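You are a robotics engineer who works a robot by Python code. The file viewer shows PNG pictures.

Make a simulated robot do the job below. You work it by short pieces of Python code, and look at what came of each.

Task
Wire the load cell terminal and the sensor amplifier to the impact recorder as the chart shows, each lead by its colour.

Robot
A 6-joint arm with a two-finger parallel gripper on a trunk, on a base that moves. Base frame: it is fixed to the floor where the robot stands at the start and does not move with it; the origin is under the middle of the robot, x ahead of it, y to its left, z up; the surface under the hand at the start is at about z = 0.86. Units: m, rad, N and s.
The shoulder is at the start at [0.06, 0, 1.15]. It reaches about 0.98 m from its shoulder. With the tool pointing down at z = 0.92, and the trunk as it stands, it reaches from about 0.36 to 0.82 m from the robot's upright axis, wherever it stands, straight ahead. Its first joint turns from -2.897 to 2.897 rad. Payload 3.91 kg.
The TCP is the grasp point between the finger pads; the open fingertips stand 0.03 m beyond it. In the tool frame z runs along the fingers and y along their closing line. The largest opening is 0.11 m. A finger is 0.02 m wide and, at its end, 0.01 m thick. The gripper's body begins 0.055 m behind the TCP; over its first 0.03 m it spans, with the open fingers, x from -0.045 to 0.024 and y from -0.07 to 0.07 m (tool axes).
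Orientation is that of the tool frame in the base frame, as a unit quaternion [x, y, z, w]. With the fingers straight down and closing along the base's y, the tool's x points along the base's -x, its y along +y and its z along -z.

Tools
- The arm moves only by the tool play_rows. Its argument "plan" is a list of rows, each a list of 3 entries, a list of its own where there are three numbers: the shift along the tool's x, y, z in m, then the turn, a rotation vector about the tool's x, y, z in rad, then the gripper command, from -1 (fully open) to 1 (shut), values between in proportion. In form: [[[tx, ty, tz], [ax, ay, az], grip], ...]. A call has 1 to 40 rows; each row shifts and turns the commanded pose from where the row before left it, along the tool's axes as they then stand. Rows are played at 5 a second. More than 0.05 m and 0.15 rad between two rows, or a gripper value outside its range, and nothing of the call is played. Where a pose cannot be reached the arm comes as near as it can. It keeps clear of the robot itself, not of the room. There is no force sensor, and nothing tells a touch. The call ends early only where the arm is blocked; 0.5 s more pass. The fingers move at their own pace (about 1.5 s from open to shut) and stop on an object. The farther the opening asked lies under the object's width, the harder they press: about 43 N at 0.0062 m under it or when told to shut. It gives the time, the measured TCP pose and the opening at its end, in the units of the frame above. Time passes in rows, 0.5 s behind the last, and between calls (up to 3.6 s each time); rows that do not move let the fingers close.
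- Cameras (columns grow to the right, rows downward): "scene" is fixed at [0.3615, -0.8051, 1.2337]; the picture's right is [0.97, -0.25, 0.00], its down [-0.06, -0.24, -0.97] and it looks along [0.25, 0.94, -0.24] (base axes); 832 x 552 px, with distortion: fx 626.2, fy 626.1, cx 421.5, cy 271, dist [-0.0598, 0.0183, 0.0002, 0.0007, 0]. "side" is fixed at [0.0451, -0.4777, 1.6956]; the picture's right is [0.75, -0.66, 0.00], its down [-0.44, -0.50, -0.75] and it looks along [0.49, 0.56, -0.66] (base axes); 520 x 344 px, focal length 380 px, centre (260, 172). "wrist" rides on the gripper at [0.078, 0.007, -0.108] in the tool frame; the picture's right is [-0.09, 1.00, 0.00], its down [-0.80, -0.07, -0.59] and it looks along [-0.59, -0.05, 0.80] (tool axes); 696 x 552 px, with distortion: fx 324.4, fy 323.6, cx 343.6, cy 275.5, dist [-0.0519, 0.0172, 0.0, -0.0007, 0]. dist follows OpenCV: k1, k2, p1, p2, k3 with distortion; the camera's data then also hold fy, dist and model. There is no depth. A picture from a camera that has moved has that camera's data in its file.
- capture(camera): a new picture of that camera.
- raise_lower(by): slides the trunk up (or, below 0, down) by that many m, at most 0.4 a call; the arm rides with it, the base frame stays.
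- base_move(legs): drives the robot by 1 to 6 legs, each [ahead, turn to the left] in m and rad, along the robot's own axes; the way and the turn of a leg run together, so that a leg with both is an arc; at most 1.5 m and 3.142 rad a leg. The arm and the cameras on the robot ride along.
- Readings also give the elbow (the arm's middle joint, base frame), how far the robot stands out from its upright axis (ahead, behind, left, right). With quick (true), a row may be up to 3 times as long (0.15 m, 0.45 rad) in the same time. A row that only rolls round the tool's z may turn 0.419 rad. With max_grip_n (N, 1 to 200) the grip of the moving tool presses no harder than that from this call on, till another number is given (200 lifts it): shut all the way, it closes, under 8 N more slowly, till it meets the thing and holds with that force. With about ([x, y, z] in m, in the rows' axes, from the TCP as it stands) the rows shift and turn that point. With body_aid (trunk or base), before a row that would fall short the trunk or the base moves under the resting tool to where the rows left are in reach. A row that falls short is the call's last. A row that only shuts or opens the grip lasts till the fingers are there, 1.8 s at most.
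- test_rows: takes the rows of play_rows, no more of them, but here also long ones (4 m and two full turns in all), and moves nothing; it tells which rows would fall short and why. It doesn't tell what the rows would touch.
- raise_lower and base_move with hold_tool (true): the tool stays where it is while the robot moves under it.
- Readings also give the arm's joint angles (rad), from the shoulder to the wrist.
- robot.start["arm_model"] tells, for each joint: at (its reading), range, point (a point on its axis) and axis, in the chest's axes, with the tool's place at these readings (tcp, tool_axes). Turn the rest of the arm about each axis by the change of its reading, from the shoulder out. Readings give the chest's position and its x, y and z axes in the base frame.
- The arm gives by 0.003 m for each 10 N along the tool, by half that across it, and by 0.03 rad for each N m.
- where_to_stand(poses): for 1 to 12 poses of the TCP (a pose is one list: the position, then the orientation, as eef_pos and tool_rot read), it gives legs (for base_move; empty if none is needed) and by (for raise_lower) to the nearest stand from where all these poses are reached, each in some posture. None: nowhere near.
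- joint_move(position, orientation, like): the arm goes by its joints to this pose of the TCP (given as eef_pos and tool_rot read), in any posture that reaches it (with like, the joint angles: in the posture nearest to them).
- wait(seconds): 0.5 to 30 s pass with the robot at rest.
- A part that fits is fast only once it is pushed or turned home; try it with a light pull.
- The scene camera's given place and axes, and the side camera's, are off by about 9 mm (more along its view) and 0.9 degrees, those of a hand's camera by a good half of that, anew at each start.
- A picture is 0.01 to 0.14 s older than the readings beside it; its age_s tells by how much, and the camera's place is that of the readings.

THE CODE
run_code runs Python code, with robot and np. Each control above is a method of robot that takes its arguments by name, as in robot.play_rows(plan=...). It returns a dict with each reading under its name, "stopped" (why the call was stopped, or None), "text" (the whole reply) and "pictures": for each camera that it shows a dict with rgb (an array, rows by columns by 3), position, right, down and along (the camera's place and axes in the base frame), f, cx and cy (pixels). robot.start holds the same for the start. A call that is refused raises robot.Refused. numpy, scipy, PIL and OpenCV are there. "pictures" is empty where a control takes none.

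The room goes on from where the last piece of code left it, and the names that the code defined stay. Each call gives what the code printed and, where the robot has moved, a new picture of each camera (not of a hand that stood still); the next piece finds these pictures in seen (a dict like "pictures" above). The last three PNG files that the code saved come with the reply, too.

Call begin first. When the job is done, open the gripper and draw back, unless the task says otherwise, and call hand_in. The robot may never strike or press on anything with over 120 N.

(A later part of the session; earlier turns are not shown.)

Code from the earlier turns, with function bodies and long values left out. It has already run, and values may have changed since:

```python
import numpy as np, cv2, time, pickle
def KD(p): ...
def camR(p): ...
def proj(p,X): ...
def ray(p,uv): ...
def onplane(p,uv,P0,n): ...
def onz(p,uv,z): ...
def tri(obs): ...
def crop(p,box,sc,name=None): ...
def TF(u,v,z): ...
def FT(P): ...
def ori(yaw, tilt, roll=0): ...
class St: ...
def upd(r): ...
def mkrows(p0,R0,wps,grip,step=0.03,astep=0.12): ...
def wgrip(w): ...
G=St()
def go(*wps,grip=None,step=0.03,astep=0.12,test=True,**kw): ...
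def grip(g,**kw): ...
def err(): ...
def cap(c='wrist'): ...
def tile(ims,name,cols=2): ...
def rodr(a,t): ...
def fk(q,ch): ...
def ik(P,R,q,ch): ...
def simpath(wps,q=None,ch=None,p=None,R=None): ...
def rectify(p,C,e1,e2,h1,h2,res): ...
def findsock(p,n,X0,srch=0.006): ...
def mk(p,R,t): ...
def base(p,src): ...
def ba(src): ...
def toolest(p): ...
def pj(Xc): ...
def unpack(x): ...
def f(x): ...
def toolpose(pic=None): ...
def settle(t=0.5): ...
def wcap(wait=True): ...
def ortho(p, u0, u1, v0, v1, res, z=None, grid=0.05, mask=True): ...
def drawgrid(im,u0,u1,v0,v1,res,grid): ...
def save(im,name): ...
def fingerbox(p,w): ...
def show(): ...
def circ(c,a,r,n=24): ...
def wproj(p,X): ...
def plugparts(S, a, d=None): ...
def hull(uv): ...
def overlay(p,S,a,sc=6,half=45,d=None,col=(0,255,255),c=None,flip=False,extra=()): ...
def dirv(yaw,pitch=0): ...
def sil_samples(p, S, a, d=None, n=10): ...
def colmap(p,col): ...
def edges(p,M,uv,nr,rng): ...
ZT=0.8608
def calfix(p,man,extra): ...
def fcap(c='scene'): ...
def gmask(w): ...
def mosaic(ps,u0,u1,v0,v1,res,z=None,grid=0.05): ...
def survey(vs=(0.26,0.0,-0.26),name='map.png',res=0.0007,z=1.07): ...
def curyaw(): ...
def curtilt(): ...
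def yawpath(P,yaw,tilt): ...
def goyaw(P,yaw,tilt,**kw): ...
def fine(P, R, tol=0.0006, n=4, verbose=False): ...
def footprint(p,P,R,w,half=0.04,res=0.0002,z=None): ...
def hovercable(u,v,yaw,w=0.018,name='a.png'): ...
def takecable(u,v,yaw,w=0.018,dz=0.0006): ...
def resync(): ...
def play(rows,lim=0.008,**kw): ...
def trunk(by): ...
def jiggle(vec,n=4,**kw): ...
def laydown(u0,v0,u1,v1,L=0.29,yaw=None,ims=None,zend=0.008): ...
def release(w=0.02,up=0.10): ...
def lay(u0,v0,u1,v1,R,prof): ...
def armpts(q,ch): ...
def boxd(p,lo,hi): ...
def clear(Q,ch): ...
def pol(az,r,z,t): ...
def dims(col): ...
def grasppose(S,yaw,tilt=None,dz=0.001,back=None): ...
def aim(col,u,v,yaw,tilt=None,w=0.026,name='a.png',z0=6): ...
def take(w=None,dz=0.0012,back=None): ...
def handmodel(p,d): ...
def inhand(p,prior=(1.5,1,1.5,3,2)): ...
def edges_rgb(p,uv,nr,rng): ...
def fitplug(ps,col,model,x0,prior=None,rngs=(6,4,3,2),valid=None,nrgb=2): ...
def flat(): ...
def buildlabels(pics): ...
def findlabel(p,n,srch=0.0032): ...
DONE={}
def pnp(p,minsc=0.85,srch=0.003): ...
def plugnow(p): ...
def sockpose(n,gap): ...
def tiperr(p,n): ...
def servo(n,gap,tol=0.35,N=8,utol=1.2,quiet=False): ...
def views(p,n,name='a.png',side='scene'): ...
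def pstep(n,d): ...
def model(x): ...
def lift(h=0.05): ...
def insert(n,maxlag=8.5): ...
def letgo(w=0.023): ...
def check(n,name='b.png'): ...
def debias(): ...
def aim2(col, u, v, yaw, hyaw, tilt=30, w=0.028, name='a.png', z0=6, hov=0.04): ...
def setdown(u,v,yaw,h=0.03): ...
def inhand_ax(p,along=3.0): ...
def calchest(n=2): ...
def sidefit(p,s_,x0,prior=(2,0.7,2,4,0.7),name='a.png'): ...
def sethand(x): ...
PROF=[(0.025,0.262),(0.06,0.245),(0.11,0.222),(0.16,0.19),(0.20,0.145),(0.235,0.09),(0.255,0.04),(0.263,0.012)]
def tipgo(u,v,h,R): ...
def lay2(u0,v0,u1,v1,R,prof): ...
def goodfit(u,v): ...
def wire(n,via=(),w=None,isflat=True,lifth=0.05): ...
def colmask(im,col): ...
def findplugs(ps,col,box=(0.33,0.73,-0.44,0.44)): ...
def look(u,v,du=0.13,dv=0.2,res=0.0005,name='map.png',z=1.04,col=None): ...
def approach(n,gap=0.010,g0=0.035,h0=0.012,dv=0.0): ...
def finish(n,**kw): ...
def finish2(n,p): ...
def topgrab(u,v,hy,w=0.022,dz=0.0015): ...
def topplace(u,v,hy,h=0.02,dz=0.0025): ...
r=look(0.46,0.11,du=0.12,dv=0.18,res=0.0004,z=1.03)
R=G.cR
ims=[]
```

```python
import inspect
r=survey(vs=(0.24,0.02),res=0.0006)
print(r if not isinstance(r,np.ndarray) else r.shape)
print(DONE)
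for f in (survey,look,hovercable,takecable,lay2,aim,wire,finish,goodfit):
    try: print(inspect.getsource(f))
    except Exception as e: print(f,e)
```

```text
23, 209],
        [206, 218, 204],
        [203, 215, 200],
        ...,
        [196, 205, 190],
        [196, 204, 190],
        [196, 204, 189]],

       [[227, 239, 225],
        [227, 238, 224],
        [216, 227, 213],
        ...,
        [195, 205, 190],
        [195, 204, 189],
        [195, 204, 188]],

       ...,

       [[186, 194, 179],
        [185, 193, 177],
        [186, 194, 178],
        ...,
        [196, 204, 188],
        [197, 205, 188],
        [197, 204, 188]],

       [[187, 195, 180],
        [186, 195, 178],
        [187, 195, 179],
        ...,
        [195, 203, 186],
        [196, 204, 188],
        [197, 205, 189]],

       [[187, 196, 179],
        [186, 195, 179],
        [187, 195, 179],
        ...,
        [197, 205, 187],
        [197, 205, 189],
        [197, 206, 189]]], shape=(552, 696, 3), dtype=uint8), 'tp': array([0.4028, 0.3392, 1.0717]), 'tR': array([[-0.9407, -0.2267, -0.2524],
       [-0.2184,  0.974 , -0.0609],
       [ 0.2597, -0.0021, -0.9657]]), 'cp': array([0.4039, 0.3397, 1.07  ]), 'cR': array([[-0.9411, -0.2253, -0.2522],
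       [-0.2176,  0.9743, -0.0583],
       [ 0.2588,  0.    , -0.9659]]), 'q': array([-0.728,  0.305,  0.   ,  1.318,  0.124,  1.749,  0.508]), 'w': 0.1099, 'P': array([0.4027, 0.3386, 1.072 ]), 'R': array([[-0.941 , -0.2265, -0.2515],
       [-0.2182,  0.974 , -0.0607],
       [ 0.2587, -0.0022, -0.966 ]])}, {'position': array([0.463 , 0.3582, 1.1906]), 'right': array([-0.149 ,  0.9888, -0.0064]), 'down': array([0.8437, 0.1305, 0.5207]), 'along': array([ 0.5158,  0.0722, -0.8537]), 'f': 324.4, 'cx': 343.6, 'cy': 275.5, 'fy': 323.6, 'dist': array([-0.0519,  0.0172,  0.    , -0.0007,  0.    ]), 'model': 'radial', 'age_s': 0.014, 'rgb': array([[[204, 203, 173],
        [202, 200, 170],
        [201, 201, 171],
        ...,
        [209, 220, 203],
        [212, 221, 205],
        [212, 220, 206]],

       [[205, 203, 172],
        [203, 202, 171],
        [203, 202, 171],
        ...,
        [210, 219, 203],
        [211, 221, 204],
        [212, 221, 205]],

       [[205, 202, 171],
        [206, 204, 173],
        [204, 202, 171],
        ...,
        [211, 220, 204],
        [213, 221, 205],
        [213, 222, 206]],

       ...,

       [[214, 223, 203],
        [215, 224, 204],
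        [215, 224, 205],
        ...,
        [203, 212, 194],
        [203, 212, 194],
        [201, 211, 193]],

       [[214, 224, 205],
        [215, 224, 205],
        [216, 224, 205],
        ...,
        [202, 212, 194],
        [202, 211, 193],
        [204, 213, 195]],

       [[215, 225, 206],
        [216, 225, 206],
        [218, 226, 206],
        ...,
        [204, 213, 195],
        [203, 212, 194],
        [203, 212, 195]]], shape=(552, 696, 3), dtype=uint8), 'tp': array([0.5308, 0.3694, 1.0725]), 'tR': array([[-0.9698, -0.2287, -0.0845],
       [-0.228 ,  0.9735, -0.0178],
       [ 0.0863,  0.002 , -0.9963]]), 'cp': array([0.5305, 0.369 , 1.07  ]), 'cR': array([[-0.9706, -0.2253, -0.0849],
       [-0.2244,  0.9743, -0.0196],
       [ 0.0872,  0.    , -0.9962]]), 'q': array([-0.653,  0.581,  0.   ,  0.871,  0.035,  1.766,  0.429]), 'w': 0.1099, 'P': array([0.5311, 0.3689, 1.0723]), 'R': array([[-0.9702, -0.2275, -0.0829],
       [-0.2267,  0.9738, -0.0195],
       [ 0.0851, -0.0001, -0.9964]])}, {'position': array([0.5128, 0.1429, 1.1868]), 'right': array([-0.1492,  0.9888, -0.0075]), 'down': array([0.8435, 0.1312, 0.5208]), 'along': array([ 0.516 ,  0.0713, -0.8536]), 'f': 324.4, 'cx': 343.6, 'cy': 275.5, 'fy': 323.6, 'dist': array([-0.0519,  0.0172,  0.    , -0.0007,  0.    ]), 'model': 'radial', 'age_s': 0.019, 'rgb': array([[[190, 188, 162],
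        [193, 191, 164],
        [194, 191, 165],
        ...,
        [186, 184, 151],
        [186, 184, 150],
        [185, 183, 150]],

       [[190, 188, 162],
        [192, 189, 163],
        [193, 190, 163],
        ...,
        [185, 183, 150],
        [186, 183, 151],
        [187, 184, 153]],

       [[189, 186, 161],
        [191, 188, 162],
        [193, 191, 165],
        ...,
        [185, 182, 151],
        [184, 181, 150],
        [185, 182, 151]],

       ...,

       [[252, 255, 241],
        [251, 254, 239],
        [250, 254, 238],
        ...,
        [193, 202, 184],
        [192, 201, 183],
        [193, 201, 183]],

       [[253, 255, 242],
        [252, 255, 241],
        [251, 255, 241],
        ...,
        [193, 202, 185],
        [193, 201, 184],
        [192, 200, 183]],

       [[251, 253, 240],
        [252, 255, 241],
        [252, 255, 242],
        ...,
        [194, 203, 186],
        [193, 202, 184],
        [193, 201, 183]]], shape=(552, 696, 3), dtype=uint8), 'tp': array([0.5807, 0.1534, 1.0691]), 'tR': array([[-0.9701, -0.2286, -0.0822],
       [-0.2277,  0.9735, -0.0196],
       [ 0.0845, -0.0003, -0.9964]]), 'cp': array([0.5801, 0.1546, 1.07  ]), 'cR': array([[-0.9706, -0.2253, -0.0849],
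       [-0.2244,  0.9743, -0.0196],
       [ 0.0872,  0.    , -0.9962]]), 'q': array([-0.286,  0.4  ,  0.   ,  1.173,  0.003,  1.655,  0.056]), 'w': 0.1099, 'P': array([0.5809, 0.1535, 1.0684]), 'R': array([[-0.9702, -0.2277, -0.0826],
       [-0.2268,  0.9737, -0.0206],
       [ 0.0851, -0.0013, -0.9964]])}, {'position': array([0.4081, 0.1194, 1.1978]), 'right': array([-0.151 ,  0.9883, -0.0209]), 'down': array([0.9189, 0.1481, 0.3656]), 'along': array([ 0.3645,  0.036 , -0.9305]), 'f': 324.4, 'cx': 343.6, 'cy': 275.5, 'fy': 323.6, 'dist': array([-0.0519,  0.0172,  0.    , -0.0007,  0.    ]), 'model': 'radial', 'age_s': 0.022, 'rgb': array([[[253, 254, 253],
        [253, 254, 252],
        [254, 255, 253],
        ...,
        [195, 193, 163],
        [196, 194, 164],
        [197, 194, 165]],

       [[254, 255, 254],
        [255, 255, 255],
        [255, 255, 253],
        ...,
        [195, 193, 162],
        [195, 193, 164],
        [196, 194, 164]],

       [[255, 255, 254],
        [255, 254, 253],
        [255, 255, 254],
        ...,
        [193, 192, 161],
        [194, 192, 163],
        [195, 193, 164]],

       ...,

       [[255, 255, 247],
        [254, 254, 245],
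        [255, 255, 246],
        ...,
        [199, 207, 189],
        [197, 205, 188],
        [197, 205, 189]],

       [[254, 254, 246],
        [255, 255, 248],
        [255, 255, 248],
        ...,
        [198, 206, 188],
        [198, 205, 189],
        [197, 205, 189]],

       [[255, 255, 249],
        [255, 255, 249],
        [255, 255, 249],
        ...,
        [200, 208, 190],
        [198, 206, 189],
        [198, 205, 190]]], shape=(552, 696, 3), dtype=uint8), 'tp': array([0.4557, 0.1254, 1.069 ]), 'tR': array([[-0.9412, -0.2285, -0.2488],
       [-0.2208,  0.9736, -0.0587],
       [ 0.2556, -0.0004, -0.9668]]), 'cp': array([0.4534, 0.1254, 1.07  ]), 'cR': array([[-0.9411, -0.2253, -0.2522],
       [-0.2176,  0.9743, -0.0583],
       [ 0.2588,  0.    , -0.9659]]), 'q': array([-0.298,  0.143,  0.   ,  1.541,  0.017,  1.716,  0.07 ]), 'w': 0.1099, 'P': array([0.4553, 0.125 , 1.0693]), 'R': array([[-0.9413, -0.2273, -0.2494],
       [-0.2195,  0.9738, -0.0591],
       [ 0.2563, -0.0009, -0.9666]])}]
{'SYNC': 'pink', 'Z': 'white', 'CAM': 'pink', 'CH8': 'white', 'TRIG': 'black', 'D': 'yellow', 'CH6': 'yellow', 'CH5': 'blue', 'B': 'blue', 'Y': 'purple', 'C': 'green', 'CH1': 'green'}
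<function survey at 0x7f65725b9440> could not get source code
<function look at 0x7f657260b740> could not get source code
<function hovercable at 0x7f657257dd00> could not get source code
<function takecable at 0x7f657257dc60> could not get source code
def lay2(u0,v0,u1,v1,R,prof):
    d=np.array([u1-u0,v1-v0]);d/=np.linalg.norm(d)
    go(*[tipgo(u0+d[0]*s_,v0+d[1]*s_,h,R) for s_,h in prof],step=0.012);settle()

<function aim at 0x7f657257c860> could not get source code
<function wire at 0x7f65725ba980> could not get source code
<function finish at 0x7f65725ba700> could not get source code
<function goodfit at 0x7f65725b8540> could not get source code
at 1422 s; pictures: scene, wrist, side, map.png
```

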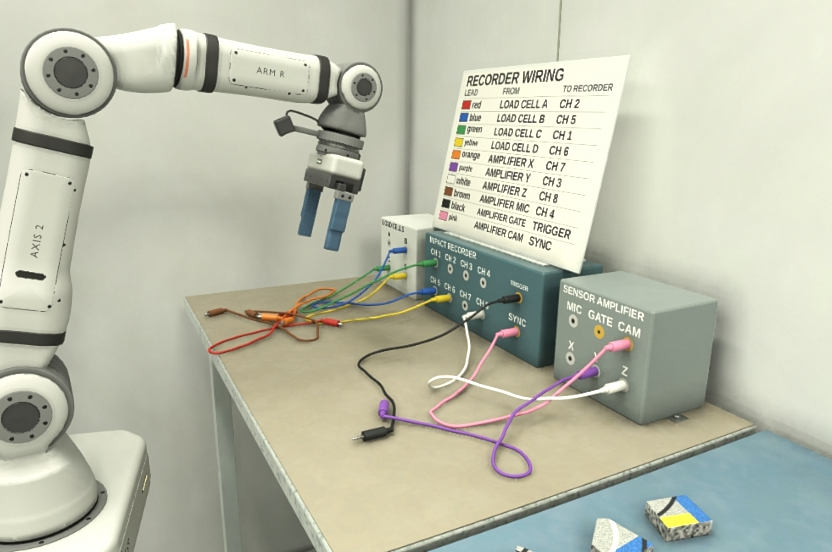

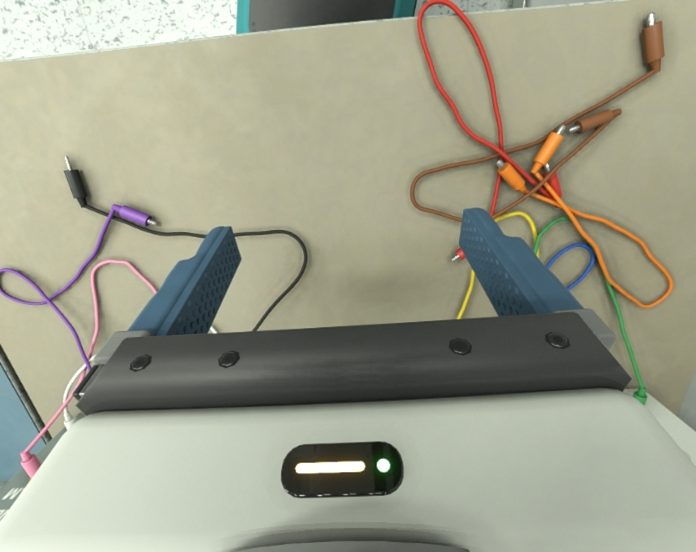

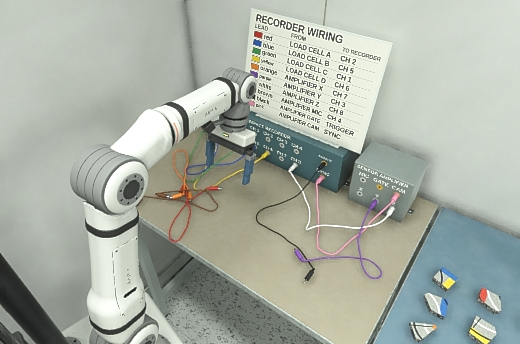

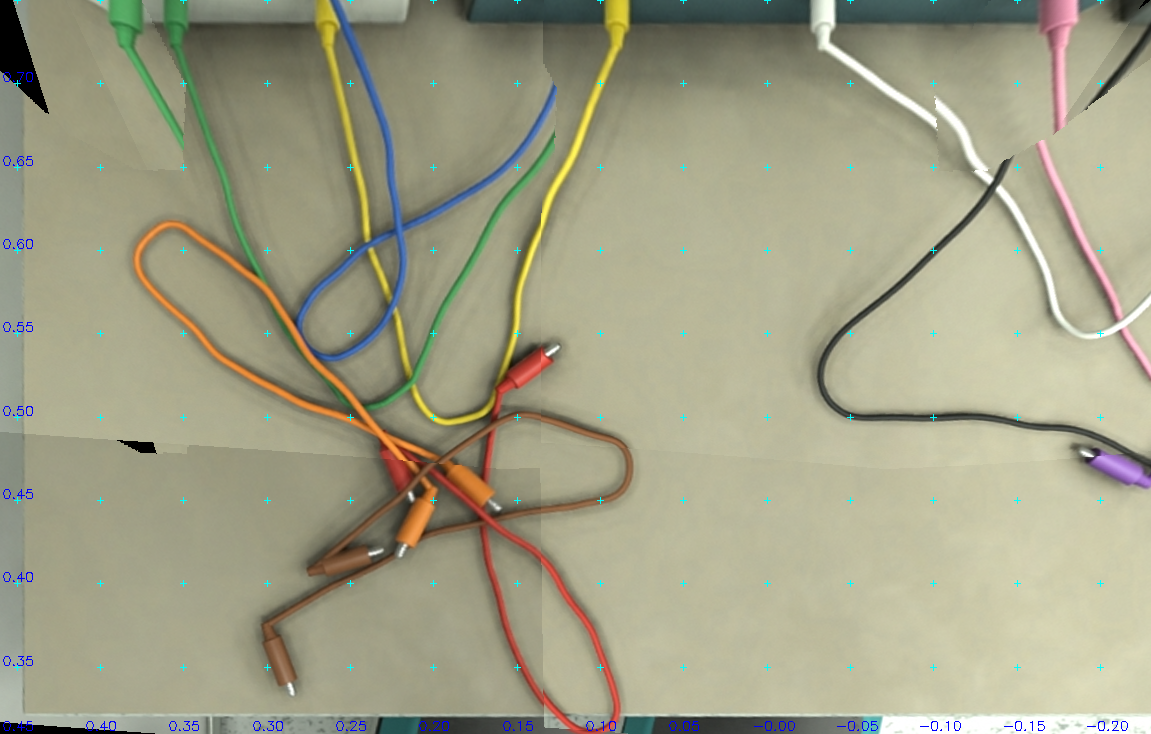

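```python
import glob, re
src={}
for f in sorted(glob.glob('lib*.py'),key=lambda s:int(re.findall(r'\d+',s)[0])):
    t=open(f).read()
    for m in re.finditer(r'^def (\w+)\(.*?(?=^\S|\Z)',t,flags=re.S|re.M):
        pass
    parts=re.split(r'\n(?=\S)',t)
    for p in parts:
        m=re.match(r'def (\w+)',p)
        if m: src[m.group(1)]=p
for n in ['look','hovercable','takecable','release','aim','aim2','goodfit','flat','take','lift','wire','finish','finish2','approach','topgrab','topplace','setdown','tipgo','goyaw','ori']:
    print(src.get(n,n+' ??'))
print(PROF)
```

```text
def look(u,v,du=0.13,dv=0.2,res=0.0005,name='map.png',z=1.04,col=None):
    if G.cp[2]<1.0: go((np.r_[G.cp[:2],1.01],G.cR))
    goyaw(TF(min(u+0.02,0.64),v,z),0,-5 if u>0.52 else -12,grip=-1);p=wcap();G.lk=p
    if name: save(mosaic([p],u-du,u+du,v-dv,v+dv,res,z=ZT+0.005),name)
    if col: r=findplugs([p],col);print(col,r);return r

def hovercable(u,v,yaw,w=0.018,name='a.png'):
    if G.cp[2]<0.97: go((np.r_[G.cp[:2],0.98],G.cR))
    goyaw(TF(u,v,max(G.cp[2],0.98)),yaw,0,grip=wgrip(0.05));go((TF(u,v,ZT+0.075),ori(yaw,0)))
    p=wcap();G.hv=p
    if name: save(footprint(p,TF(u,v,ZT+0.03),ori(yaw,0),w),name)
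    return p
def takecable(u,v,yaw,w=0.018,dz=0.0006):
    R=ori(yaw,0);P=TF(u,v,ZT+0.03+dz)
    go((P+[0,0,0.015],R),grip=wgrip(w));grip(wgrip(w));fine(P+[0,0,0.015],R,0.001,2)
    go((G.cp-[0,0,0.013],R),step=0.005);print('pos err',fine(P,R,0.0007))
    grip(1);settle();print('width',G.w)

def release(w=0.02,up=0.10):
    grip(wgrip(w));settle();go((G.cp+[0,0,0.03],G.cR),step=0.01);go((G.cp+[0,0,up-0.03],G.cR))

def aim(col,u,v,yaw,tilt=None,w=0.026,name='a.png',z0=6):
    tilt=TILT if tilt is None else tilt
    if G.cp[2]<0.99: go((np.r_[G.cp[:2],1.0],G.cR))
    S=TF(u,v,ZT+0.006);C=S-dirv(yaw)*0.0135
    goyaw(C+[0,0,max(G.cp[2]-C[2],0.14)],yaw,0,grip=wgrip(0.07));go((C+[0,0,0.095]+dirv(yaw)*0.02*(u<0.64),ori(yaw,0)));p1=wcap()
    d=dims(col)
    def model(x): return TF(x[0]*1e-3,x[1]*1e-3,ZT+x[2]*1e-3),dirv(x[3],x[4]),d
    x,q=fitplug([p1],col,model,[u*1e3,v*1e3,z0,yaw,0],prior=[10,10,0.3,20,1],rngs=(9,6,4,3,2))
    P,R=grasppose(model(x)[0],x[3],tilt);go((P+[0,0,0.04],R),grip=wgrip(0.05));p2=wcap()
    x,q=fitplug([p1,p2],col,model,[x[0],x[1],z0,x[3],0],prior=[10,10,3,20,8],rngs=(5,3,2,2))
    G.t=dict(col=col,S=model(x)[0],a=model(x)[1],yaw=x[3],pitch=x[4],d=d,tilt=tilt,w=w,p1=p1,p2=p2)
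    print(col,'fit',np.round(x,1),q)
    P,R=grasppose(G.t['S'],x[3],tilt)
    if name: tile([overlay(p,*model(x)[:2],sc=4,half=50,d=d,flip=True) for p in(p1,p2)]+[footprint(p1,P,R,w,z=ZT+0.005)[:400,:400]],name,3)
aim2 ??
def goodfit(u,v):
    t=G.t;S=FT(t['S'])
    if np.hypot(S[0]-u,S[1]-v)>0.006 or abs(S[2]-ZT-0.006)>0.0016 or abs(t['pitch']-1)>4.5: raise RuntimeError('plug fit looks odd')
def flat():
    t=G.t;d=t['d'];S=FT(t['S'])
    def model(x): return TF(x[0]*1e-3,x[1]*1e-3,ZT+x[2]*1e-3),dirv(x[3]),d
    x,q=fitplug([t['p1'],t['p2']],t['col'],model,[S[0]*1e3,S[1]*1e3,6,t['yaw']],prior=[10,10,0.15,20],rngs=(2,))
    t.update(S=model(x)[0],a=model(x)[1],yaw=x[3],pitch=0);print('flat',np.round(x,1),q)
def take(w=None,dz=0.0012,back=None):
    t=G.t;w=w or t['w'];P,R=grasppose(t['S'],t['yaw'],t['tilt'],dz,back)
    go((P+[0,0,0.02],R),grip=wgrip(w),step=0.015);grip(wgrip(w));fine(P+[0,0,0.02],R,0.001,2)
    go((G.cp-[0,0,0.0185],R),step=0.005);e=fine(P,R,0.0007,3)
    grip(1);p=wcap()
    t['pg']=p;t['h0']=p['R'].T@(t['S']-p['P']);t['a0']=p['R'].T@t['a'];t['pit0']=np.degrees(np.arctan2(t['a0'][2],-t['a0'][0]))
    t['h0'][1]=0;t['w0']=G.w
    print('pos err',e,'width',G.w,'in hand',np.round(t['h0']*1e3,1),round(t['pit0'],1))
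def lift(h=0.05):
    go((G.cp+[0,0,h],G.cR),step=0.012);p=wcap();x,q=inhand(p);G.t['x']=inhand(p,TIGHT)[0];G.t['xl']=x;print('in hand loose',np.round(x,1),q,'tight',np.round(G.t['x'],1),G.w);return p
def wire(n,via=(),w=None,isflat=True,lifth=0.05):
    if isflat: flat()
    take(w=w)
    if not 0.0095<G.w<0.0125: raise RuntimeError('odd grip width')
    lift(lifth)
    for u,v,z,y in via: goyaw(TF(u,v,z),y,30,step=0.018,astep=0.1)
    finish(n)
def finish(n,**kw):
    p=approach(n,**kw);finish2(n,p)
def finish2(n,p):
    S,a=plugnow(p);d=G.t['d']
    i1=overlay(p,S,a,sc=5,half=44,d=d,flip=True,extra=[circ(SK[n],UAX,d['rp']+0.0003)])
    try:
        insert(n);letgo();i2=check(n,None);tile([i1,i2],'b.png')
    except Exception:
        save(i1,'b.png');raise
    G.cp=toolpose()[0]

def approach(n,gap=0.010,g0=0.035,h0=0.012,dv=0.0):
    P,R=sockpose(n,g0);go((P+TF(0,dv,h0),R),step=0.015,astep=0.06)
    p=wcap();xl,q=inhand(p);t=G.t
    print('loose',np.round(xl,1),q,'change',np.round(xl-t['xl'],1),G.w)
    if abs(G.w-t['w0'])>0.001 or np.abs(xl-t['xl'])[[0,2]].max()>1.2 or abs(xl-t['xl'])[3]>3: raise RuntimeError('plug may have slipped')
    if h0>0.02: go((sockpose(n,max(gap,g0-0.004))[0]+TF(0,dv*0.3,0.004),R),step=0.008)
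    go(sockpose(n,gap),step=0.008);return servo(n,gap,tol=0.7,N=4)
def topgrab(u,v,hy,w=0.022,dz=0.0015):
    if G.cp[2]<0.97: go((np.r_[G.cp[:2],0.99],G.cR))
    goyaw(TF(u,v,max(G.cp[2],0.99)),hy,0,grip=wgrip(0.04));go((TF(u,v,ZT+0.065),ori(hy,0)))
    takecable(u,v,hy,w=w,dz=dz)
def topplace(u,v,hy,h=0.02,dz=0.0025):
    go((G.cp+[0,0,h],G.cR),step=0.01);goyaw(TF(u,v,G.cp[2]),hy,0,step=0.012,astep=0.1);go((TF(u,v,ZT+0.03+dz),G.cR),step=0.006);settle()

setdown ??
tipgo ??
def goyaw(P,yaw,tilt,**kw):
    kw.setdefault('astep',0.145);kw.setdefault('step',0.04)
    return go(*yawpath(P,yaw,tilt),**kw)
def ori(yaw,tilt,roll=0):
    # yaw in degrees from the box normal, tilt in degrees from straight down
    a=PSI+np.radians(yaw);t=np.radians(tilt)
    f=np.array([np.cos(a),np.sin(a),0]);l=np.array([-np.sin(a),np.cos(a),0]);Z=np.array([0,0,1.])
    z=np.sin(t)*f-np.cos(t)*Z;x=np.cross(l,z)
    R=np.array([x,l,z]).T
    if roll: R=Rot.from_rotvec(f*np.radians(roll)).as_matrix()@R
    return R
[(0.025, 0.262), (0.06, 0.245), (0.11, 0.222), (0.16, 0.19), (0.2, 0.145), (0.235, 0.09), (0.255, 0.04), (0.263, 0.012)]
at 1422 s; pictures: none, as the robot has not moved
```

```python
import cv2
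def zoomat(p,u,v,half=90,sc=4,z=0.005):
    X=TF(u,v,ZT+z)
    try:
        uv=proj(p,X)
    except Exception as e:
        print(e);raise
    uv=np.ravel(uv)
    x0=int(np.clip(uv[0]-half,0,p['rgb'].shape[1]-2*half));y0=int(np.clip(uv[1]-half,0,p['rgb'].shape[0]-2*half))
    im=p['rgb'][y0:y0+2*half,x0:x0+2*half]
    return cv2.resize(im,None,fx=sc,fy=sc,interpolation=cv2.INTER_CUBIC)
print([k for k in src])
goyaw(TF(0.46,0.2,0.97),0,-10,grip=-1);p1=wcap()
a=zoomat(p1,0.45,0.2,110,4)[::-1,::-1]
save(a,'a.png')
save(mosaic([p1],0.33,0.55,0.05,0.35,0.0003,z=ZT+0.005),'map.png')
```

```text
['KD', 'camR', 'proj', 'ray', 'onplane', 'onz', 'tri', 'crop', 'TF', 'FT', 'ori', 'upd', 'mkrows', 'wgrip', 'play', 'go', 'grip', 'err', 'cap', 'tile', 'rodr', 'fk', 'ik', 'simpath', 'rectify', 'findsock', 'toolpose', 'settle', 'wcap', 'ortho', 'drawgrid', 'save', 'pnp', 'circ', 'wproj', 'plugparts', 'hull', 'overlay', 'dirv', 'sil_samples', 'colmap', 'edges', 'fitplug', 'gmask', 'mosaic', 'survey', 'curyaw', 'curtilt', 'yawpath', 'goyaw', 'fine', 'footprint', 'hovercable', 'takecable', 'resync', 'trunk', 'jiggle', 'laydown', 'release', 'armpts', 'boxd', 'clear', 'dims', 'grasppose', 'aim', 'take', 'handmodel', 'inhand', 'edges_rgb', 'flat', 'lift', 'buildlabels', 'findlabel', 'plugnow', 'sockpose', 'tiperr', 'servo', 'views', 'approach', 'insert', 'letgo', 'check', 'inhand_ax', 'calchest', 'sidefit', 'goodfit', 'wire', 'finish', 'colmask', 'findplugs', 'look', 'finish2', 'topgrab', 'topplace']
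at 1424 s; pictures: scene, wrist, side, a.png, map.png
```

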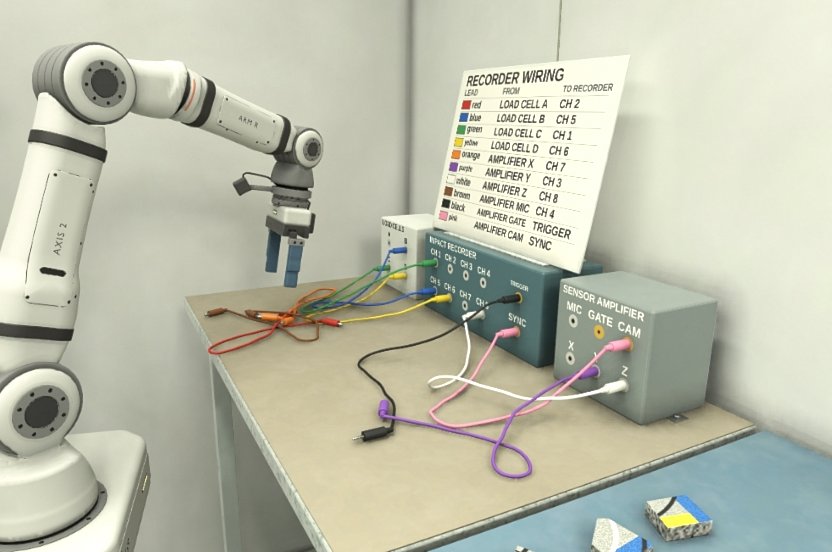

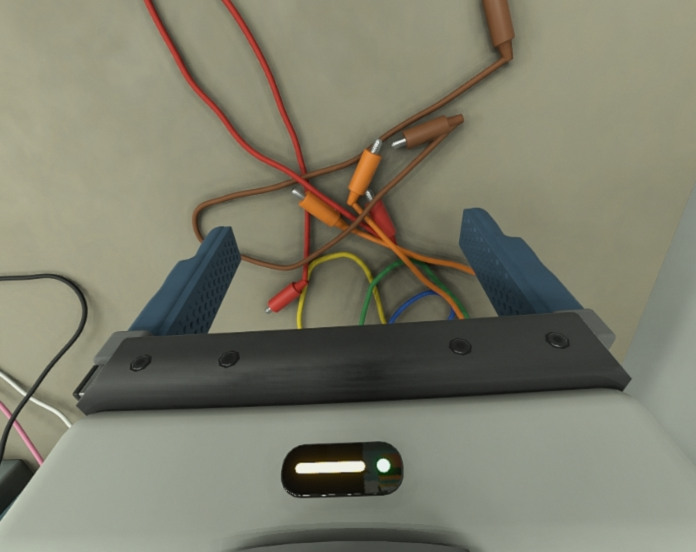

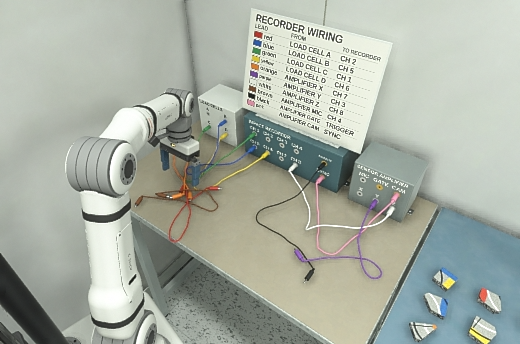

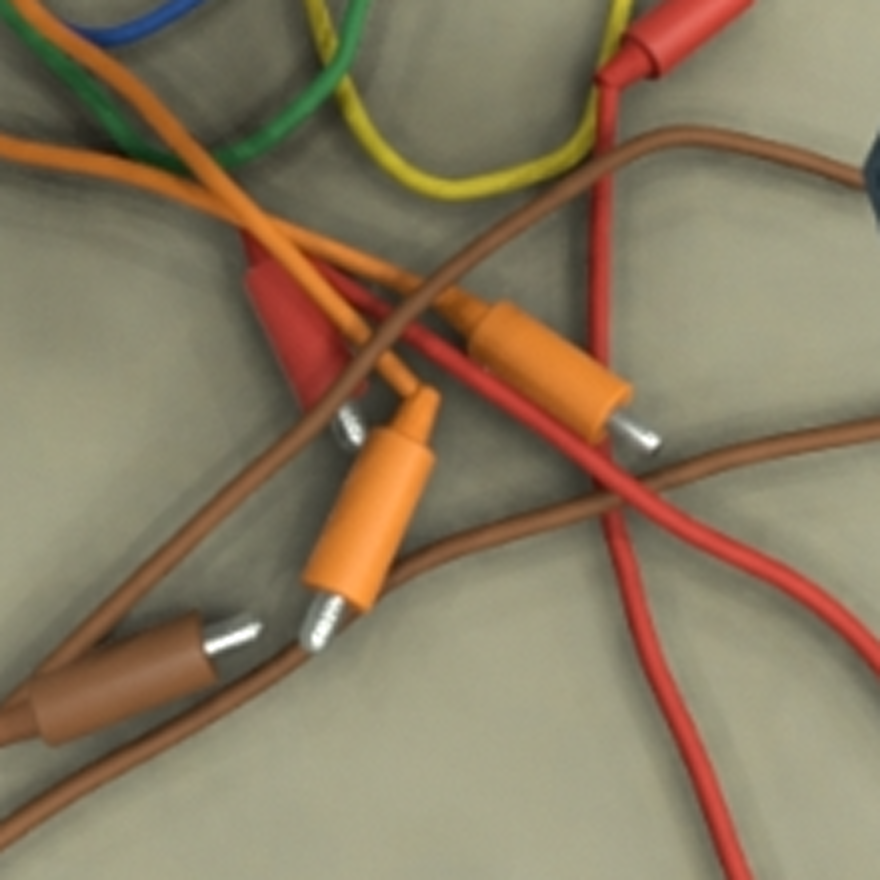

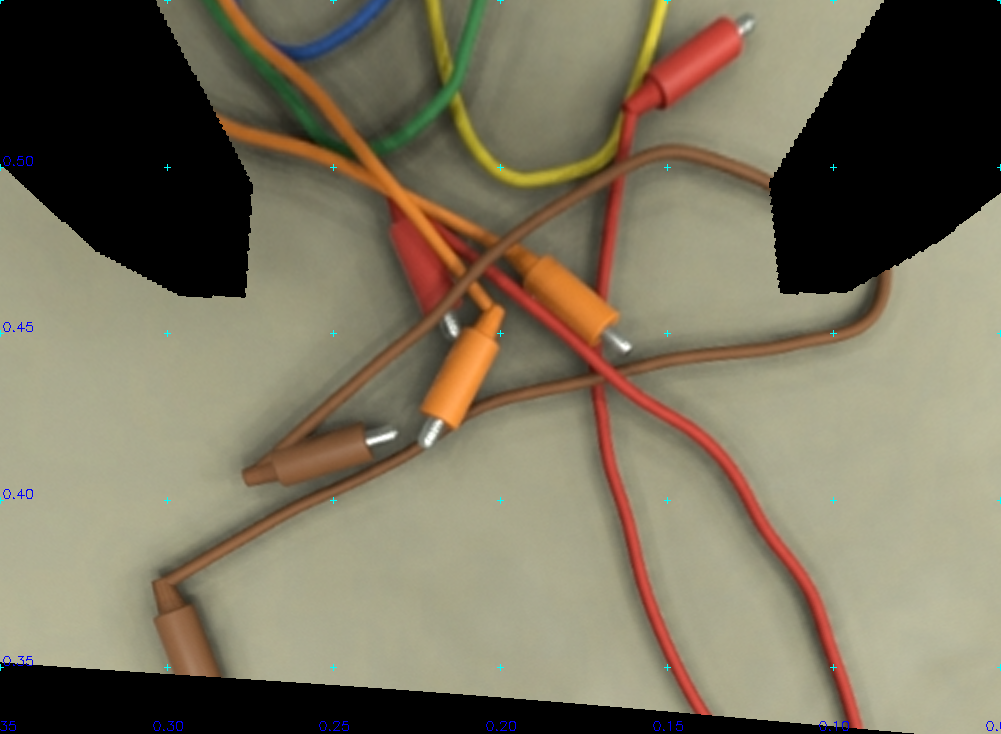

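```python
p=hovercable(0.4145,0.2665,108,w=0.024)
save(mosaic([p],0.37,0.47,0.20,0.33,0.00015,z=ZT+0.006),'map.png')
```

```text
at 1429 s; pictures: scene, wrist, side, a.png, map.png
```

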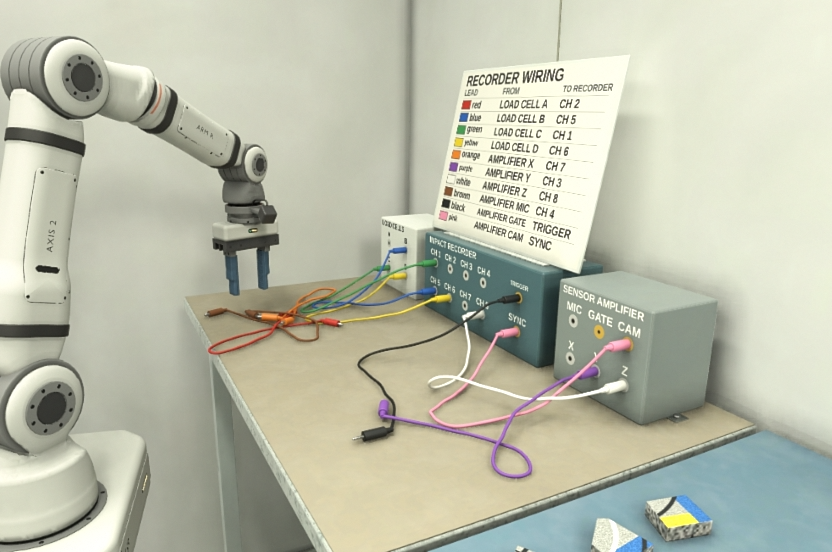

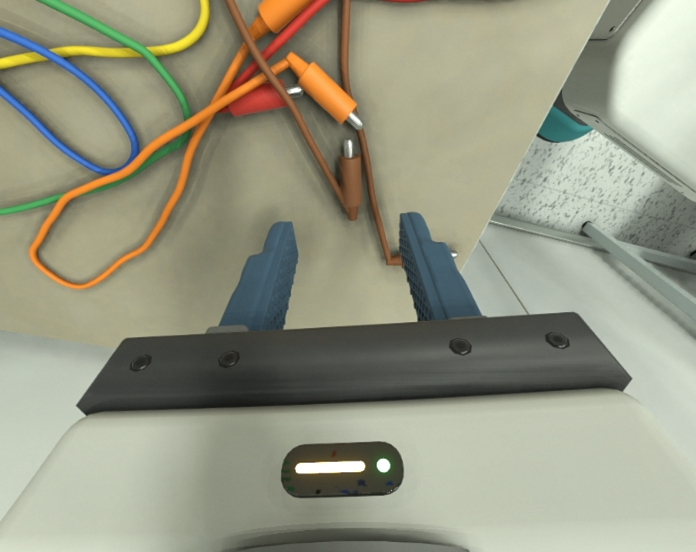

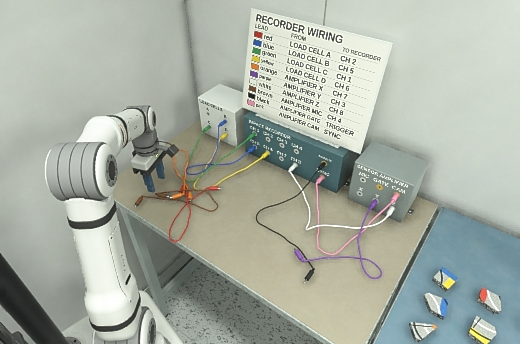

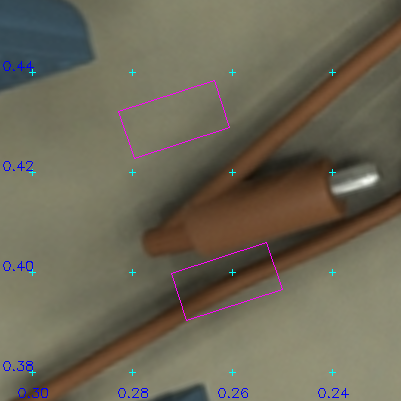

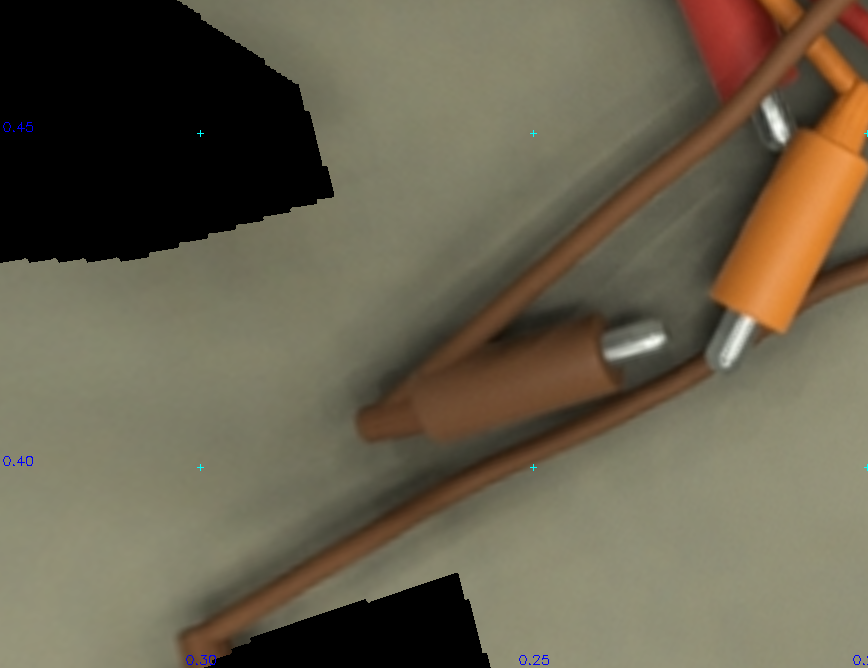

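```python
p=hovercable(0.4435,0.2375,131,w=0.012,name=None)
a=footprint(p,TF(0.4435,0.2375,ZT+0.03),ori(131,0),0.012,z=ZT+0.006)
b=footprint(p,TF(0.4435,0.2375,ZT+0.03),ori(131,0),0.012,z=ZT+0.011)
tile([a,b],'a.png')
```

```text
at 1432 s; pictures: scene, wrist, side, a.png
```

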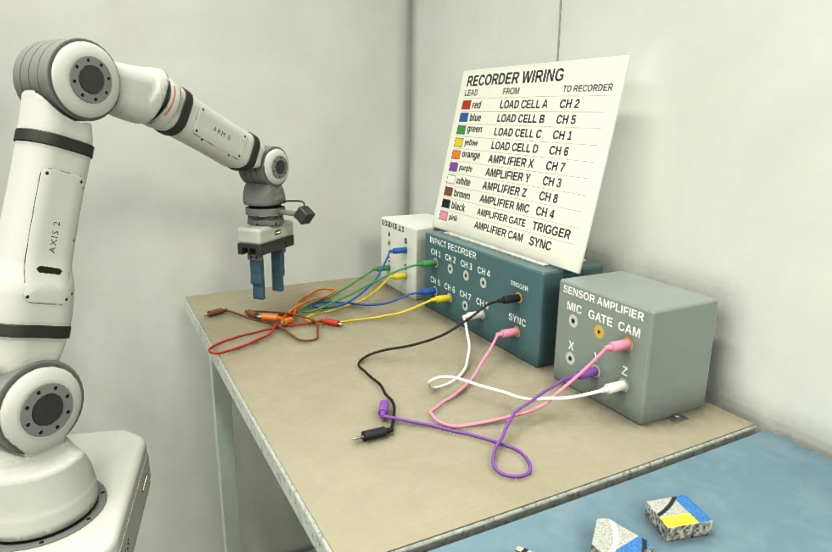

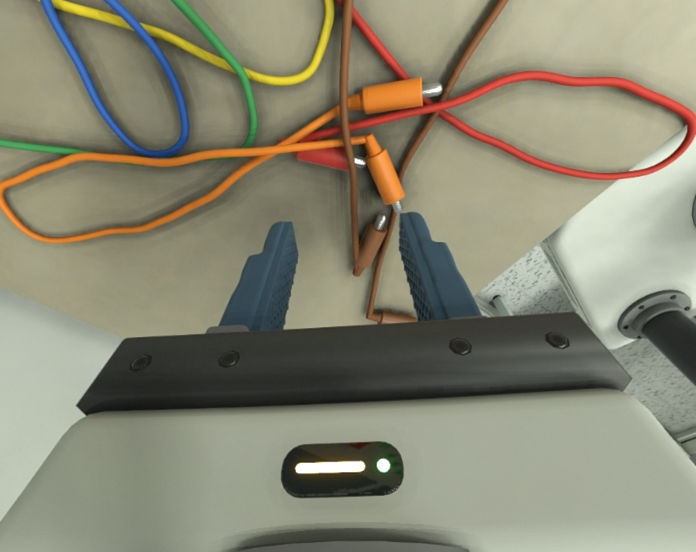

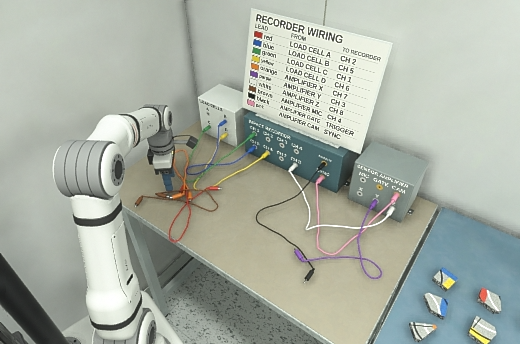

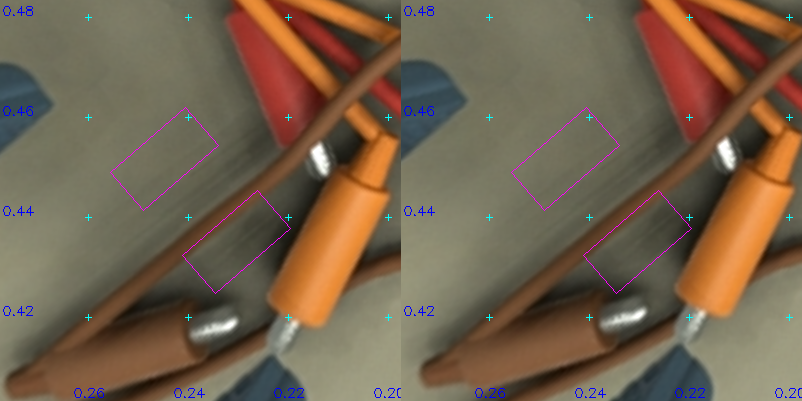

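```python
takecable(0.4422,0.2366,131,w=0.012,dz=0.0015)
go((G.cp+[0,0,0.07],G.cR),step=0.008);settle();print(G.w)
```

```text
WARN off by (array([2.5, 1.7, 8.7]), array([ 8.8,  7.7, -4.1]))
WARN off by (array([ 3.8,  2.5, 12.9]), array([13.8, 10.2, -6. ]))
WARN off by (array([ 4.6,  3.1, 17. ]), array([17. , 13.4, -7.9]))
WARN off by (array([ 5.8,  4. , 21.6]), array([22.6, 17.9, -7.9]))
pos err [-1.9 -1.5 -7.5]
WARN off by (array([ 1.8,  1.6, 12.3]), array([ 7.6,  3.9, -1.6]))
width 0.0027
0.0027
at 1445 s; pictures: scene, wrist, side
```

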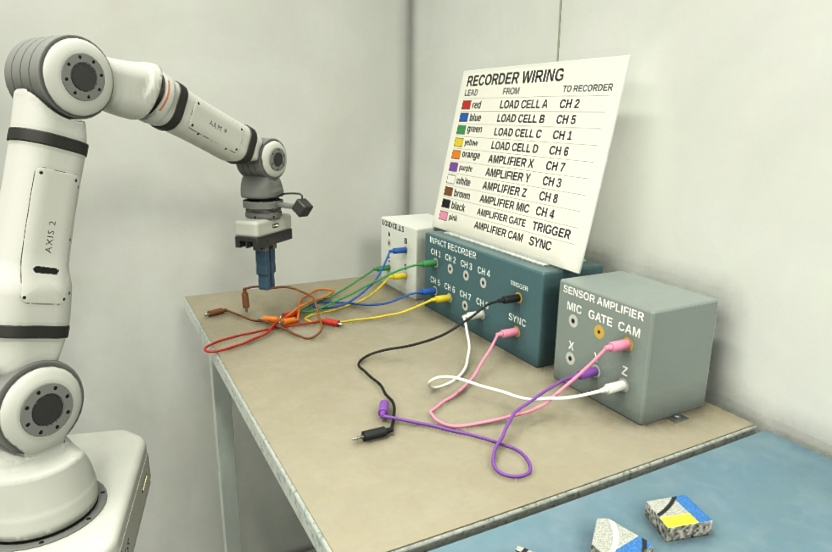

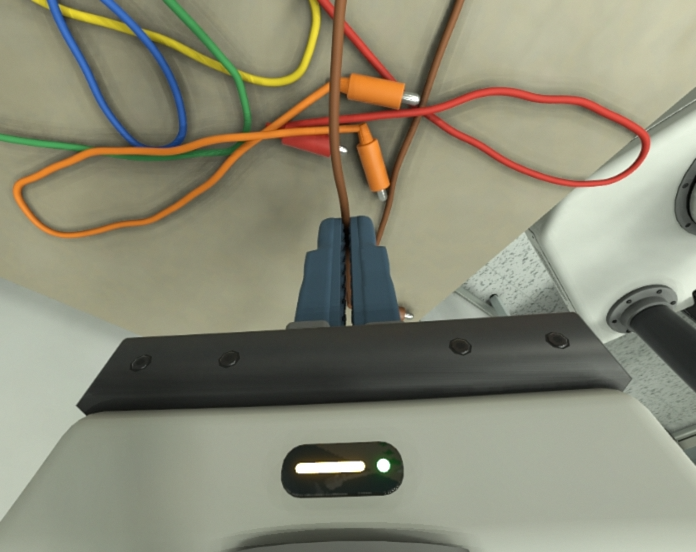

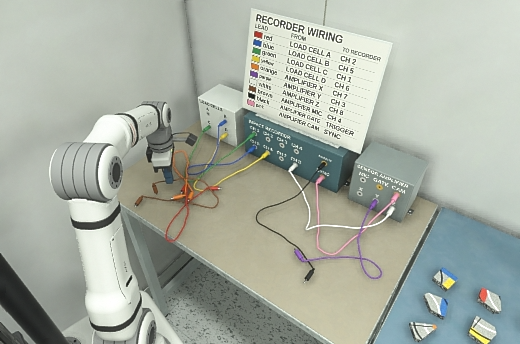

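```python
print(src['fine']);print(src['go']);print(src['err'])
p=wcap();print(FT(p['P']),FT(G.cp),G.w)
tile([crop(p['rgb'],290,150,410,330,4) if False else cv2.resize(p['rgb'][150:330,290:410],None,fx=4,fy=4,interpolation=cv2.INTER_CUBIC),cv2.resize(cap('scene')['rgb'][220:400,190:370],None,fx=4,fy=4,interpolation=cv2.INTER_CUBIC)],'a.png')
```

```text
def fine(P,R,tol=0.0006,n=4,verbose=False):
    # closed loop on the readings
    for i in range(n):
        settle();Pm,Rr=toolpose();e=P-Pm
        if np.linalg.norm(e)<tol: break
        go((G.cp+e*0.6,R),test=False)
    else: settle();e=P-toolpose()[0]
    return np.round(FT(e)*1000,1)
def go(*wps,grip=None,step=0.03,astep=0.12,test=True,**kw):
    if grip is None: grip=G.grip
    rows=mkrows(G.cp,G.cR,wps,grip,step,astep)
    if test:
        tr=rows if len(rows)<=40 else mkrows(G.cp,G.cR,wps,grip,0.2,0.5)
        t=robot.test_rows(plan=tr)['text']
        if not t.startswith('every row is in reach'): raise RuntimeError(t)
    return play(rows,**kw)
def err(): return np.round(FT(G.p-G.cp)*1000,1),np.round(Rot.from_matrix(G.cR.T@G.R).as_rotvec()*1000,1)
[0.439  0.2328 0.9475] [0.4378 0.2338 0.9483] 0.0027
at 1447 s; pictures: scene, wrist, side, a.png
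```

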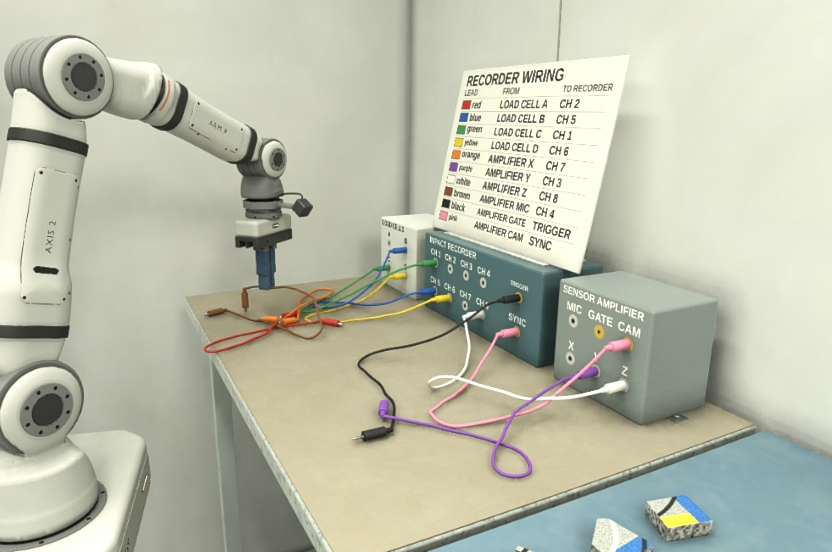

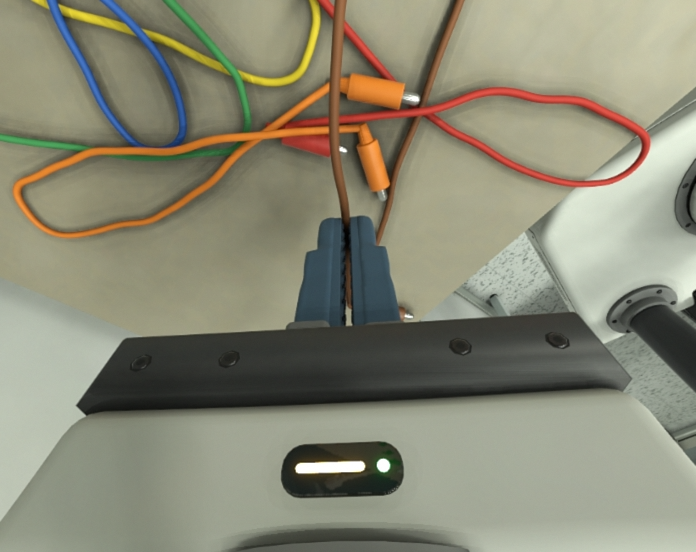

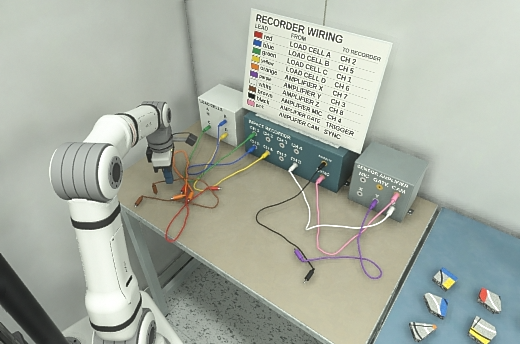

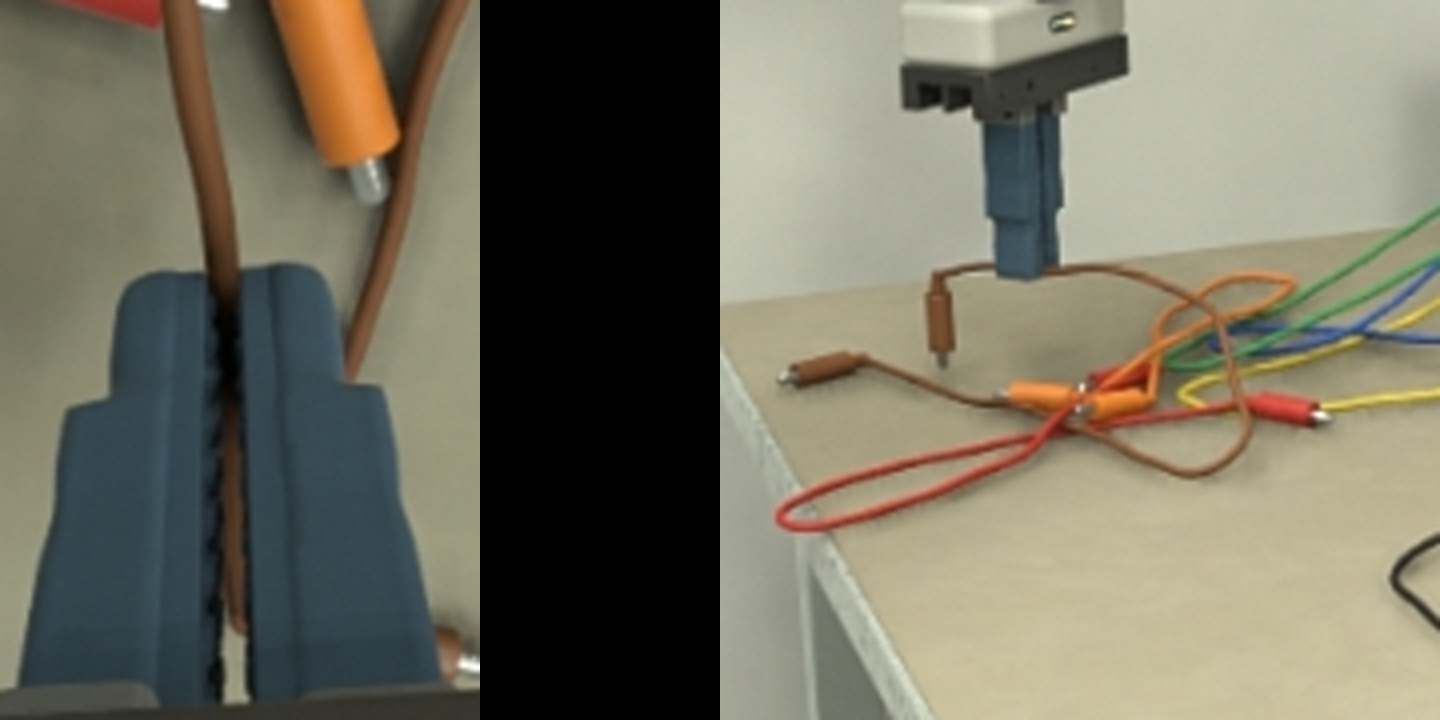

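```python
lib24='''
def fine(P,R,tol=0.0006,n=4,verbose=False,lim=0.003):
    # closed loop on the readings; the correction is bounded so that a touch is never pushed against
    for i in range(n):
        settle();Pm,Rr=toolpose();e=P-Pm
        if np.linalg.norm(e)<tol: break
        if e[2]<-0.0035:
            go((G.cp+[0,0,0.02],R),test=False);settle();raise RuntimeError('finger stands on something, %.1f mm high; backed off'%(-e[2]*1e3))
        c=G.cp+e*0.6-P
        c[2]=max(c[2],-lim)
        go((P+c,R),test=False)
    else: settle();e=P-toolpose()[0]
    return np.round(FT(e)*1000,1)
'''
open('lib24.py','w').write(lib24);exec(lib24)
go((TF(0.46,0.21,ZT+0.13),ori(120,0)),(TF(0.51,0.16,ZT+0.16),ori(70,0)),(TF(0.53,0.09,ZT+0.17),ori(10,0)),(TF(0.50,0.02,ZT+0.15),ori(-50,0)),(TF(0.45,-0.03,ZT+0.115),ori(-95,0)),step=0.012,astep=0.12);settle();print(G.w)
```

```text
0.0024
at 1456 s; pictures: scene, wrist, side
```

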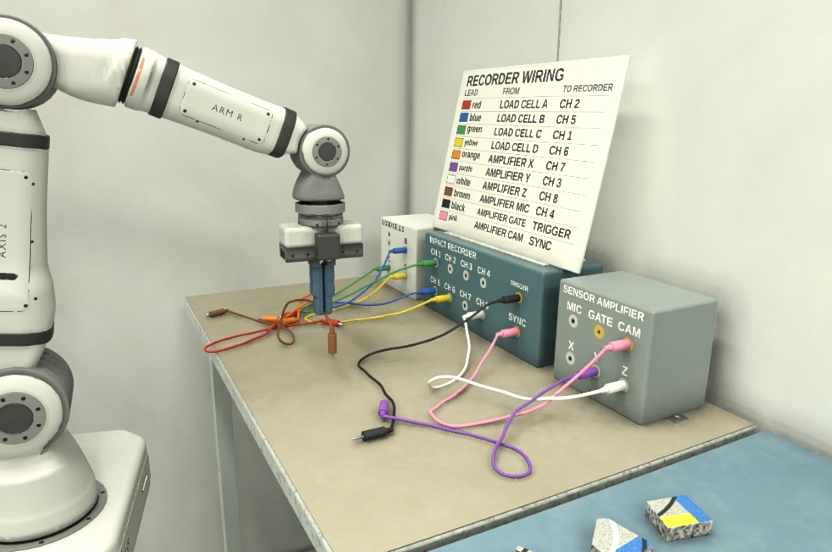

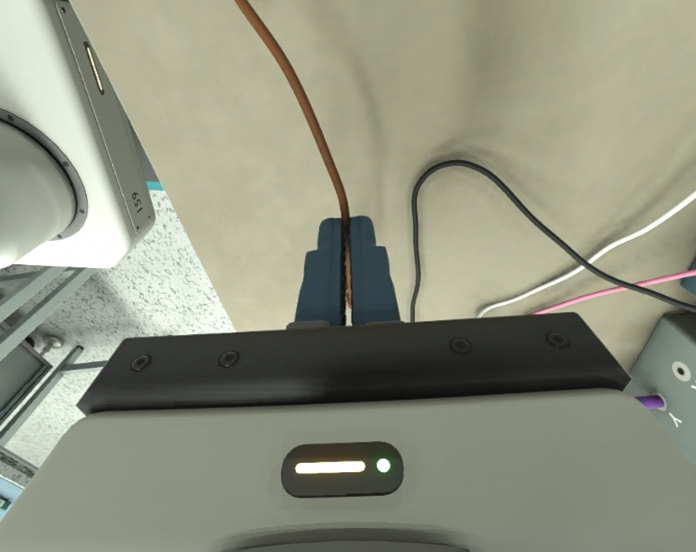

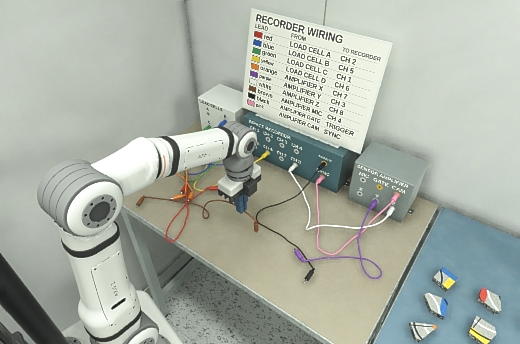

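```python
R=ori(-95,0)
go((TF(0.475,-0.06,ZT+0.085),R),(TF(0.465,-0.06,ZT+0.068),R),(TF(0.44,-0.06,ZT+0.055),R),(TF(0.425,-0.06,ZT+0.036),R),step=0.006);settle();print(G.w)
s=cap('side');c=cap('scene')
tile([cv2.resize(s['rgb'][150:290,130:320],None,fx=4,fy=4,interpolation=cv2.INTER_CUBIC),cv2.resize(c['rgb'][280:467,190:440],None,fx=3,fy=3,interpolation=cv2.INTER_CUBIC)],'a.png')
```

```text
0.0026
at 1464 s; pictures: scene, wrist, side, a.png
```

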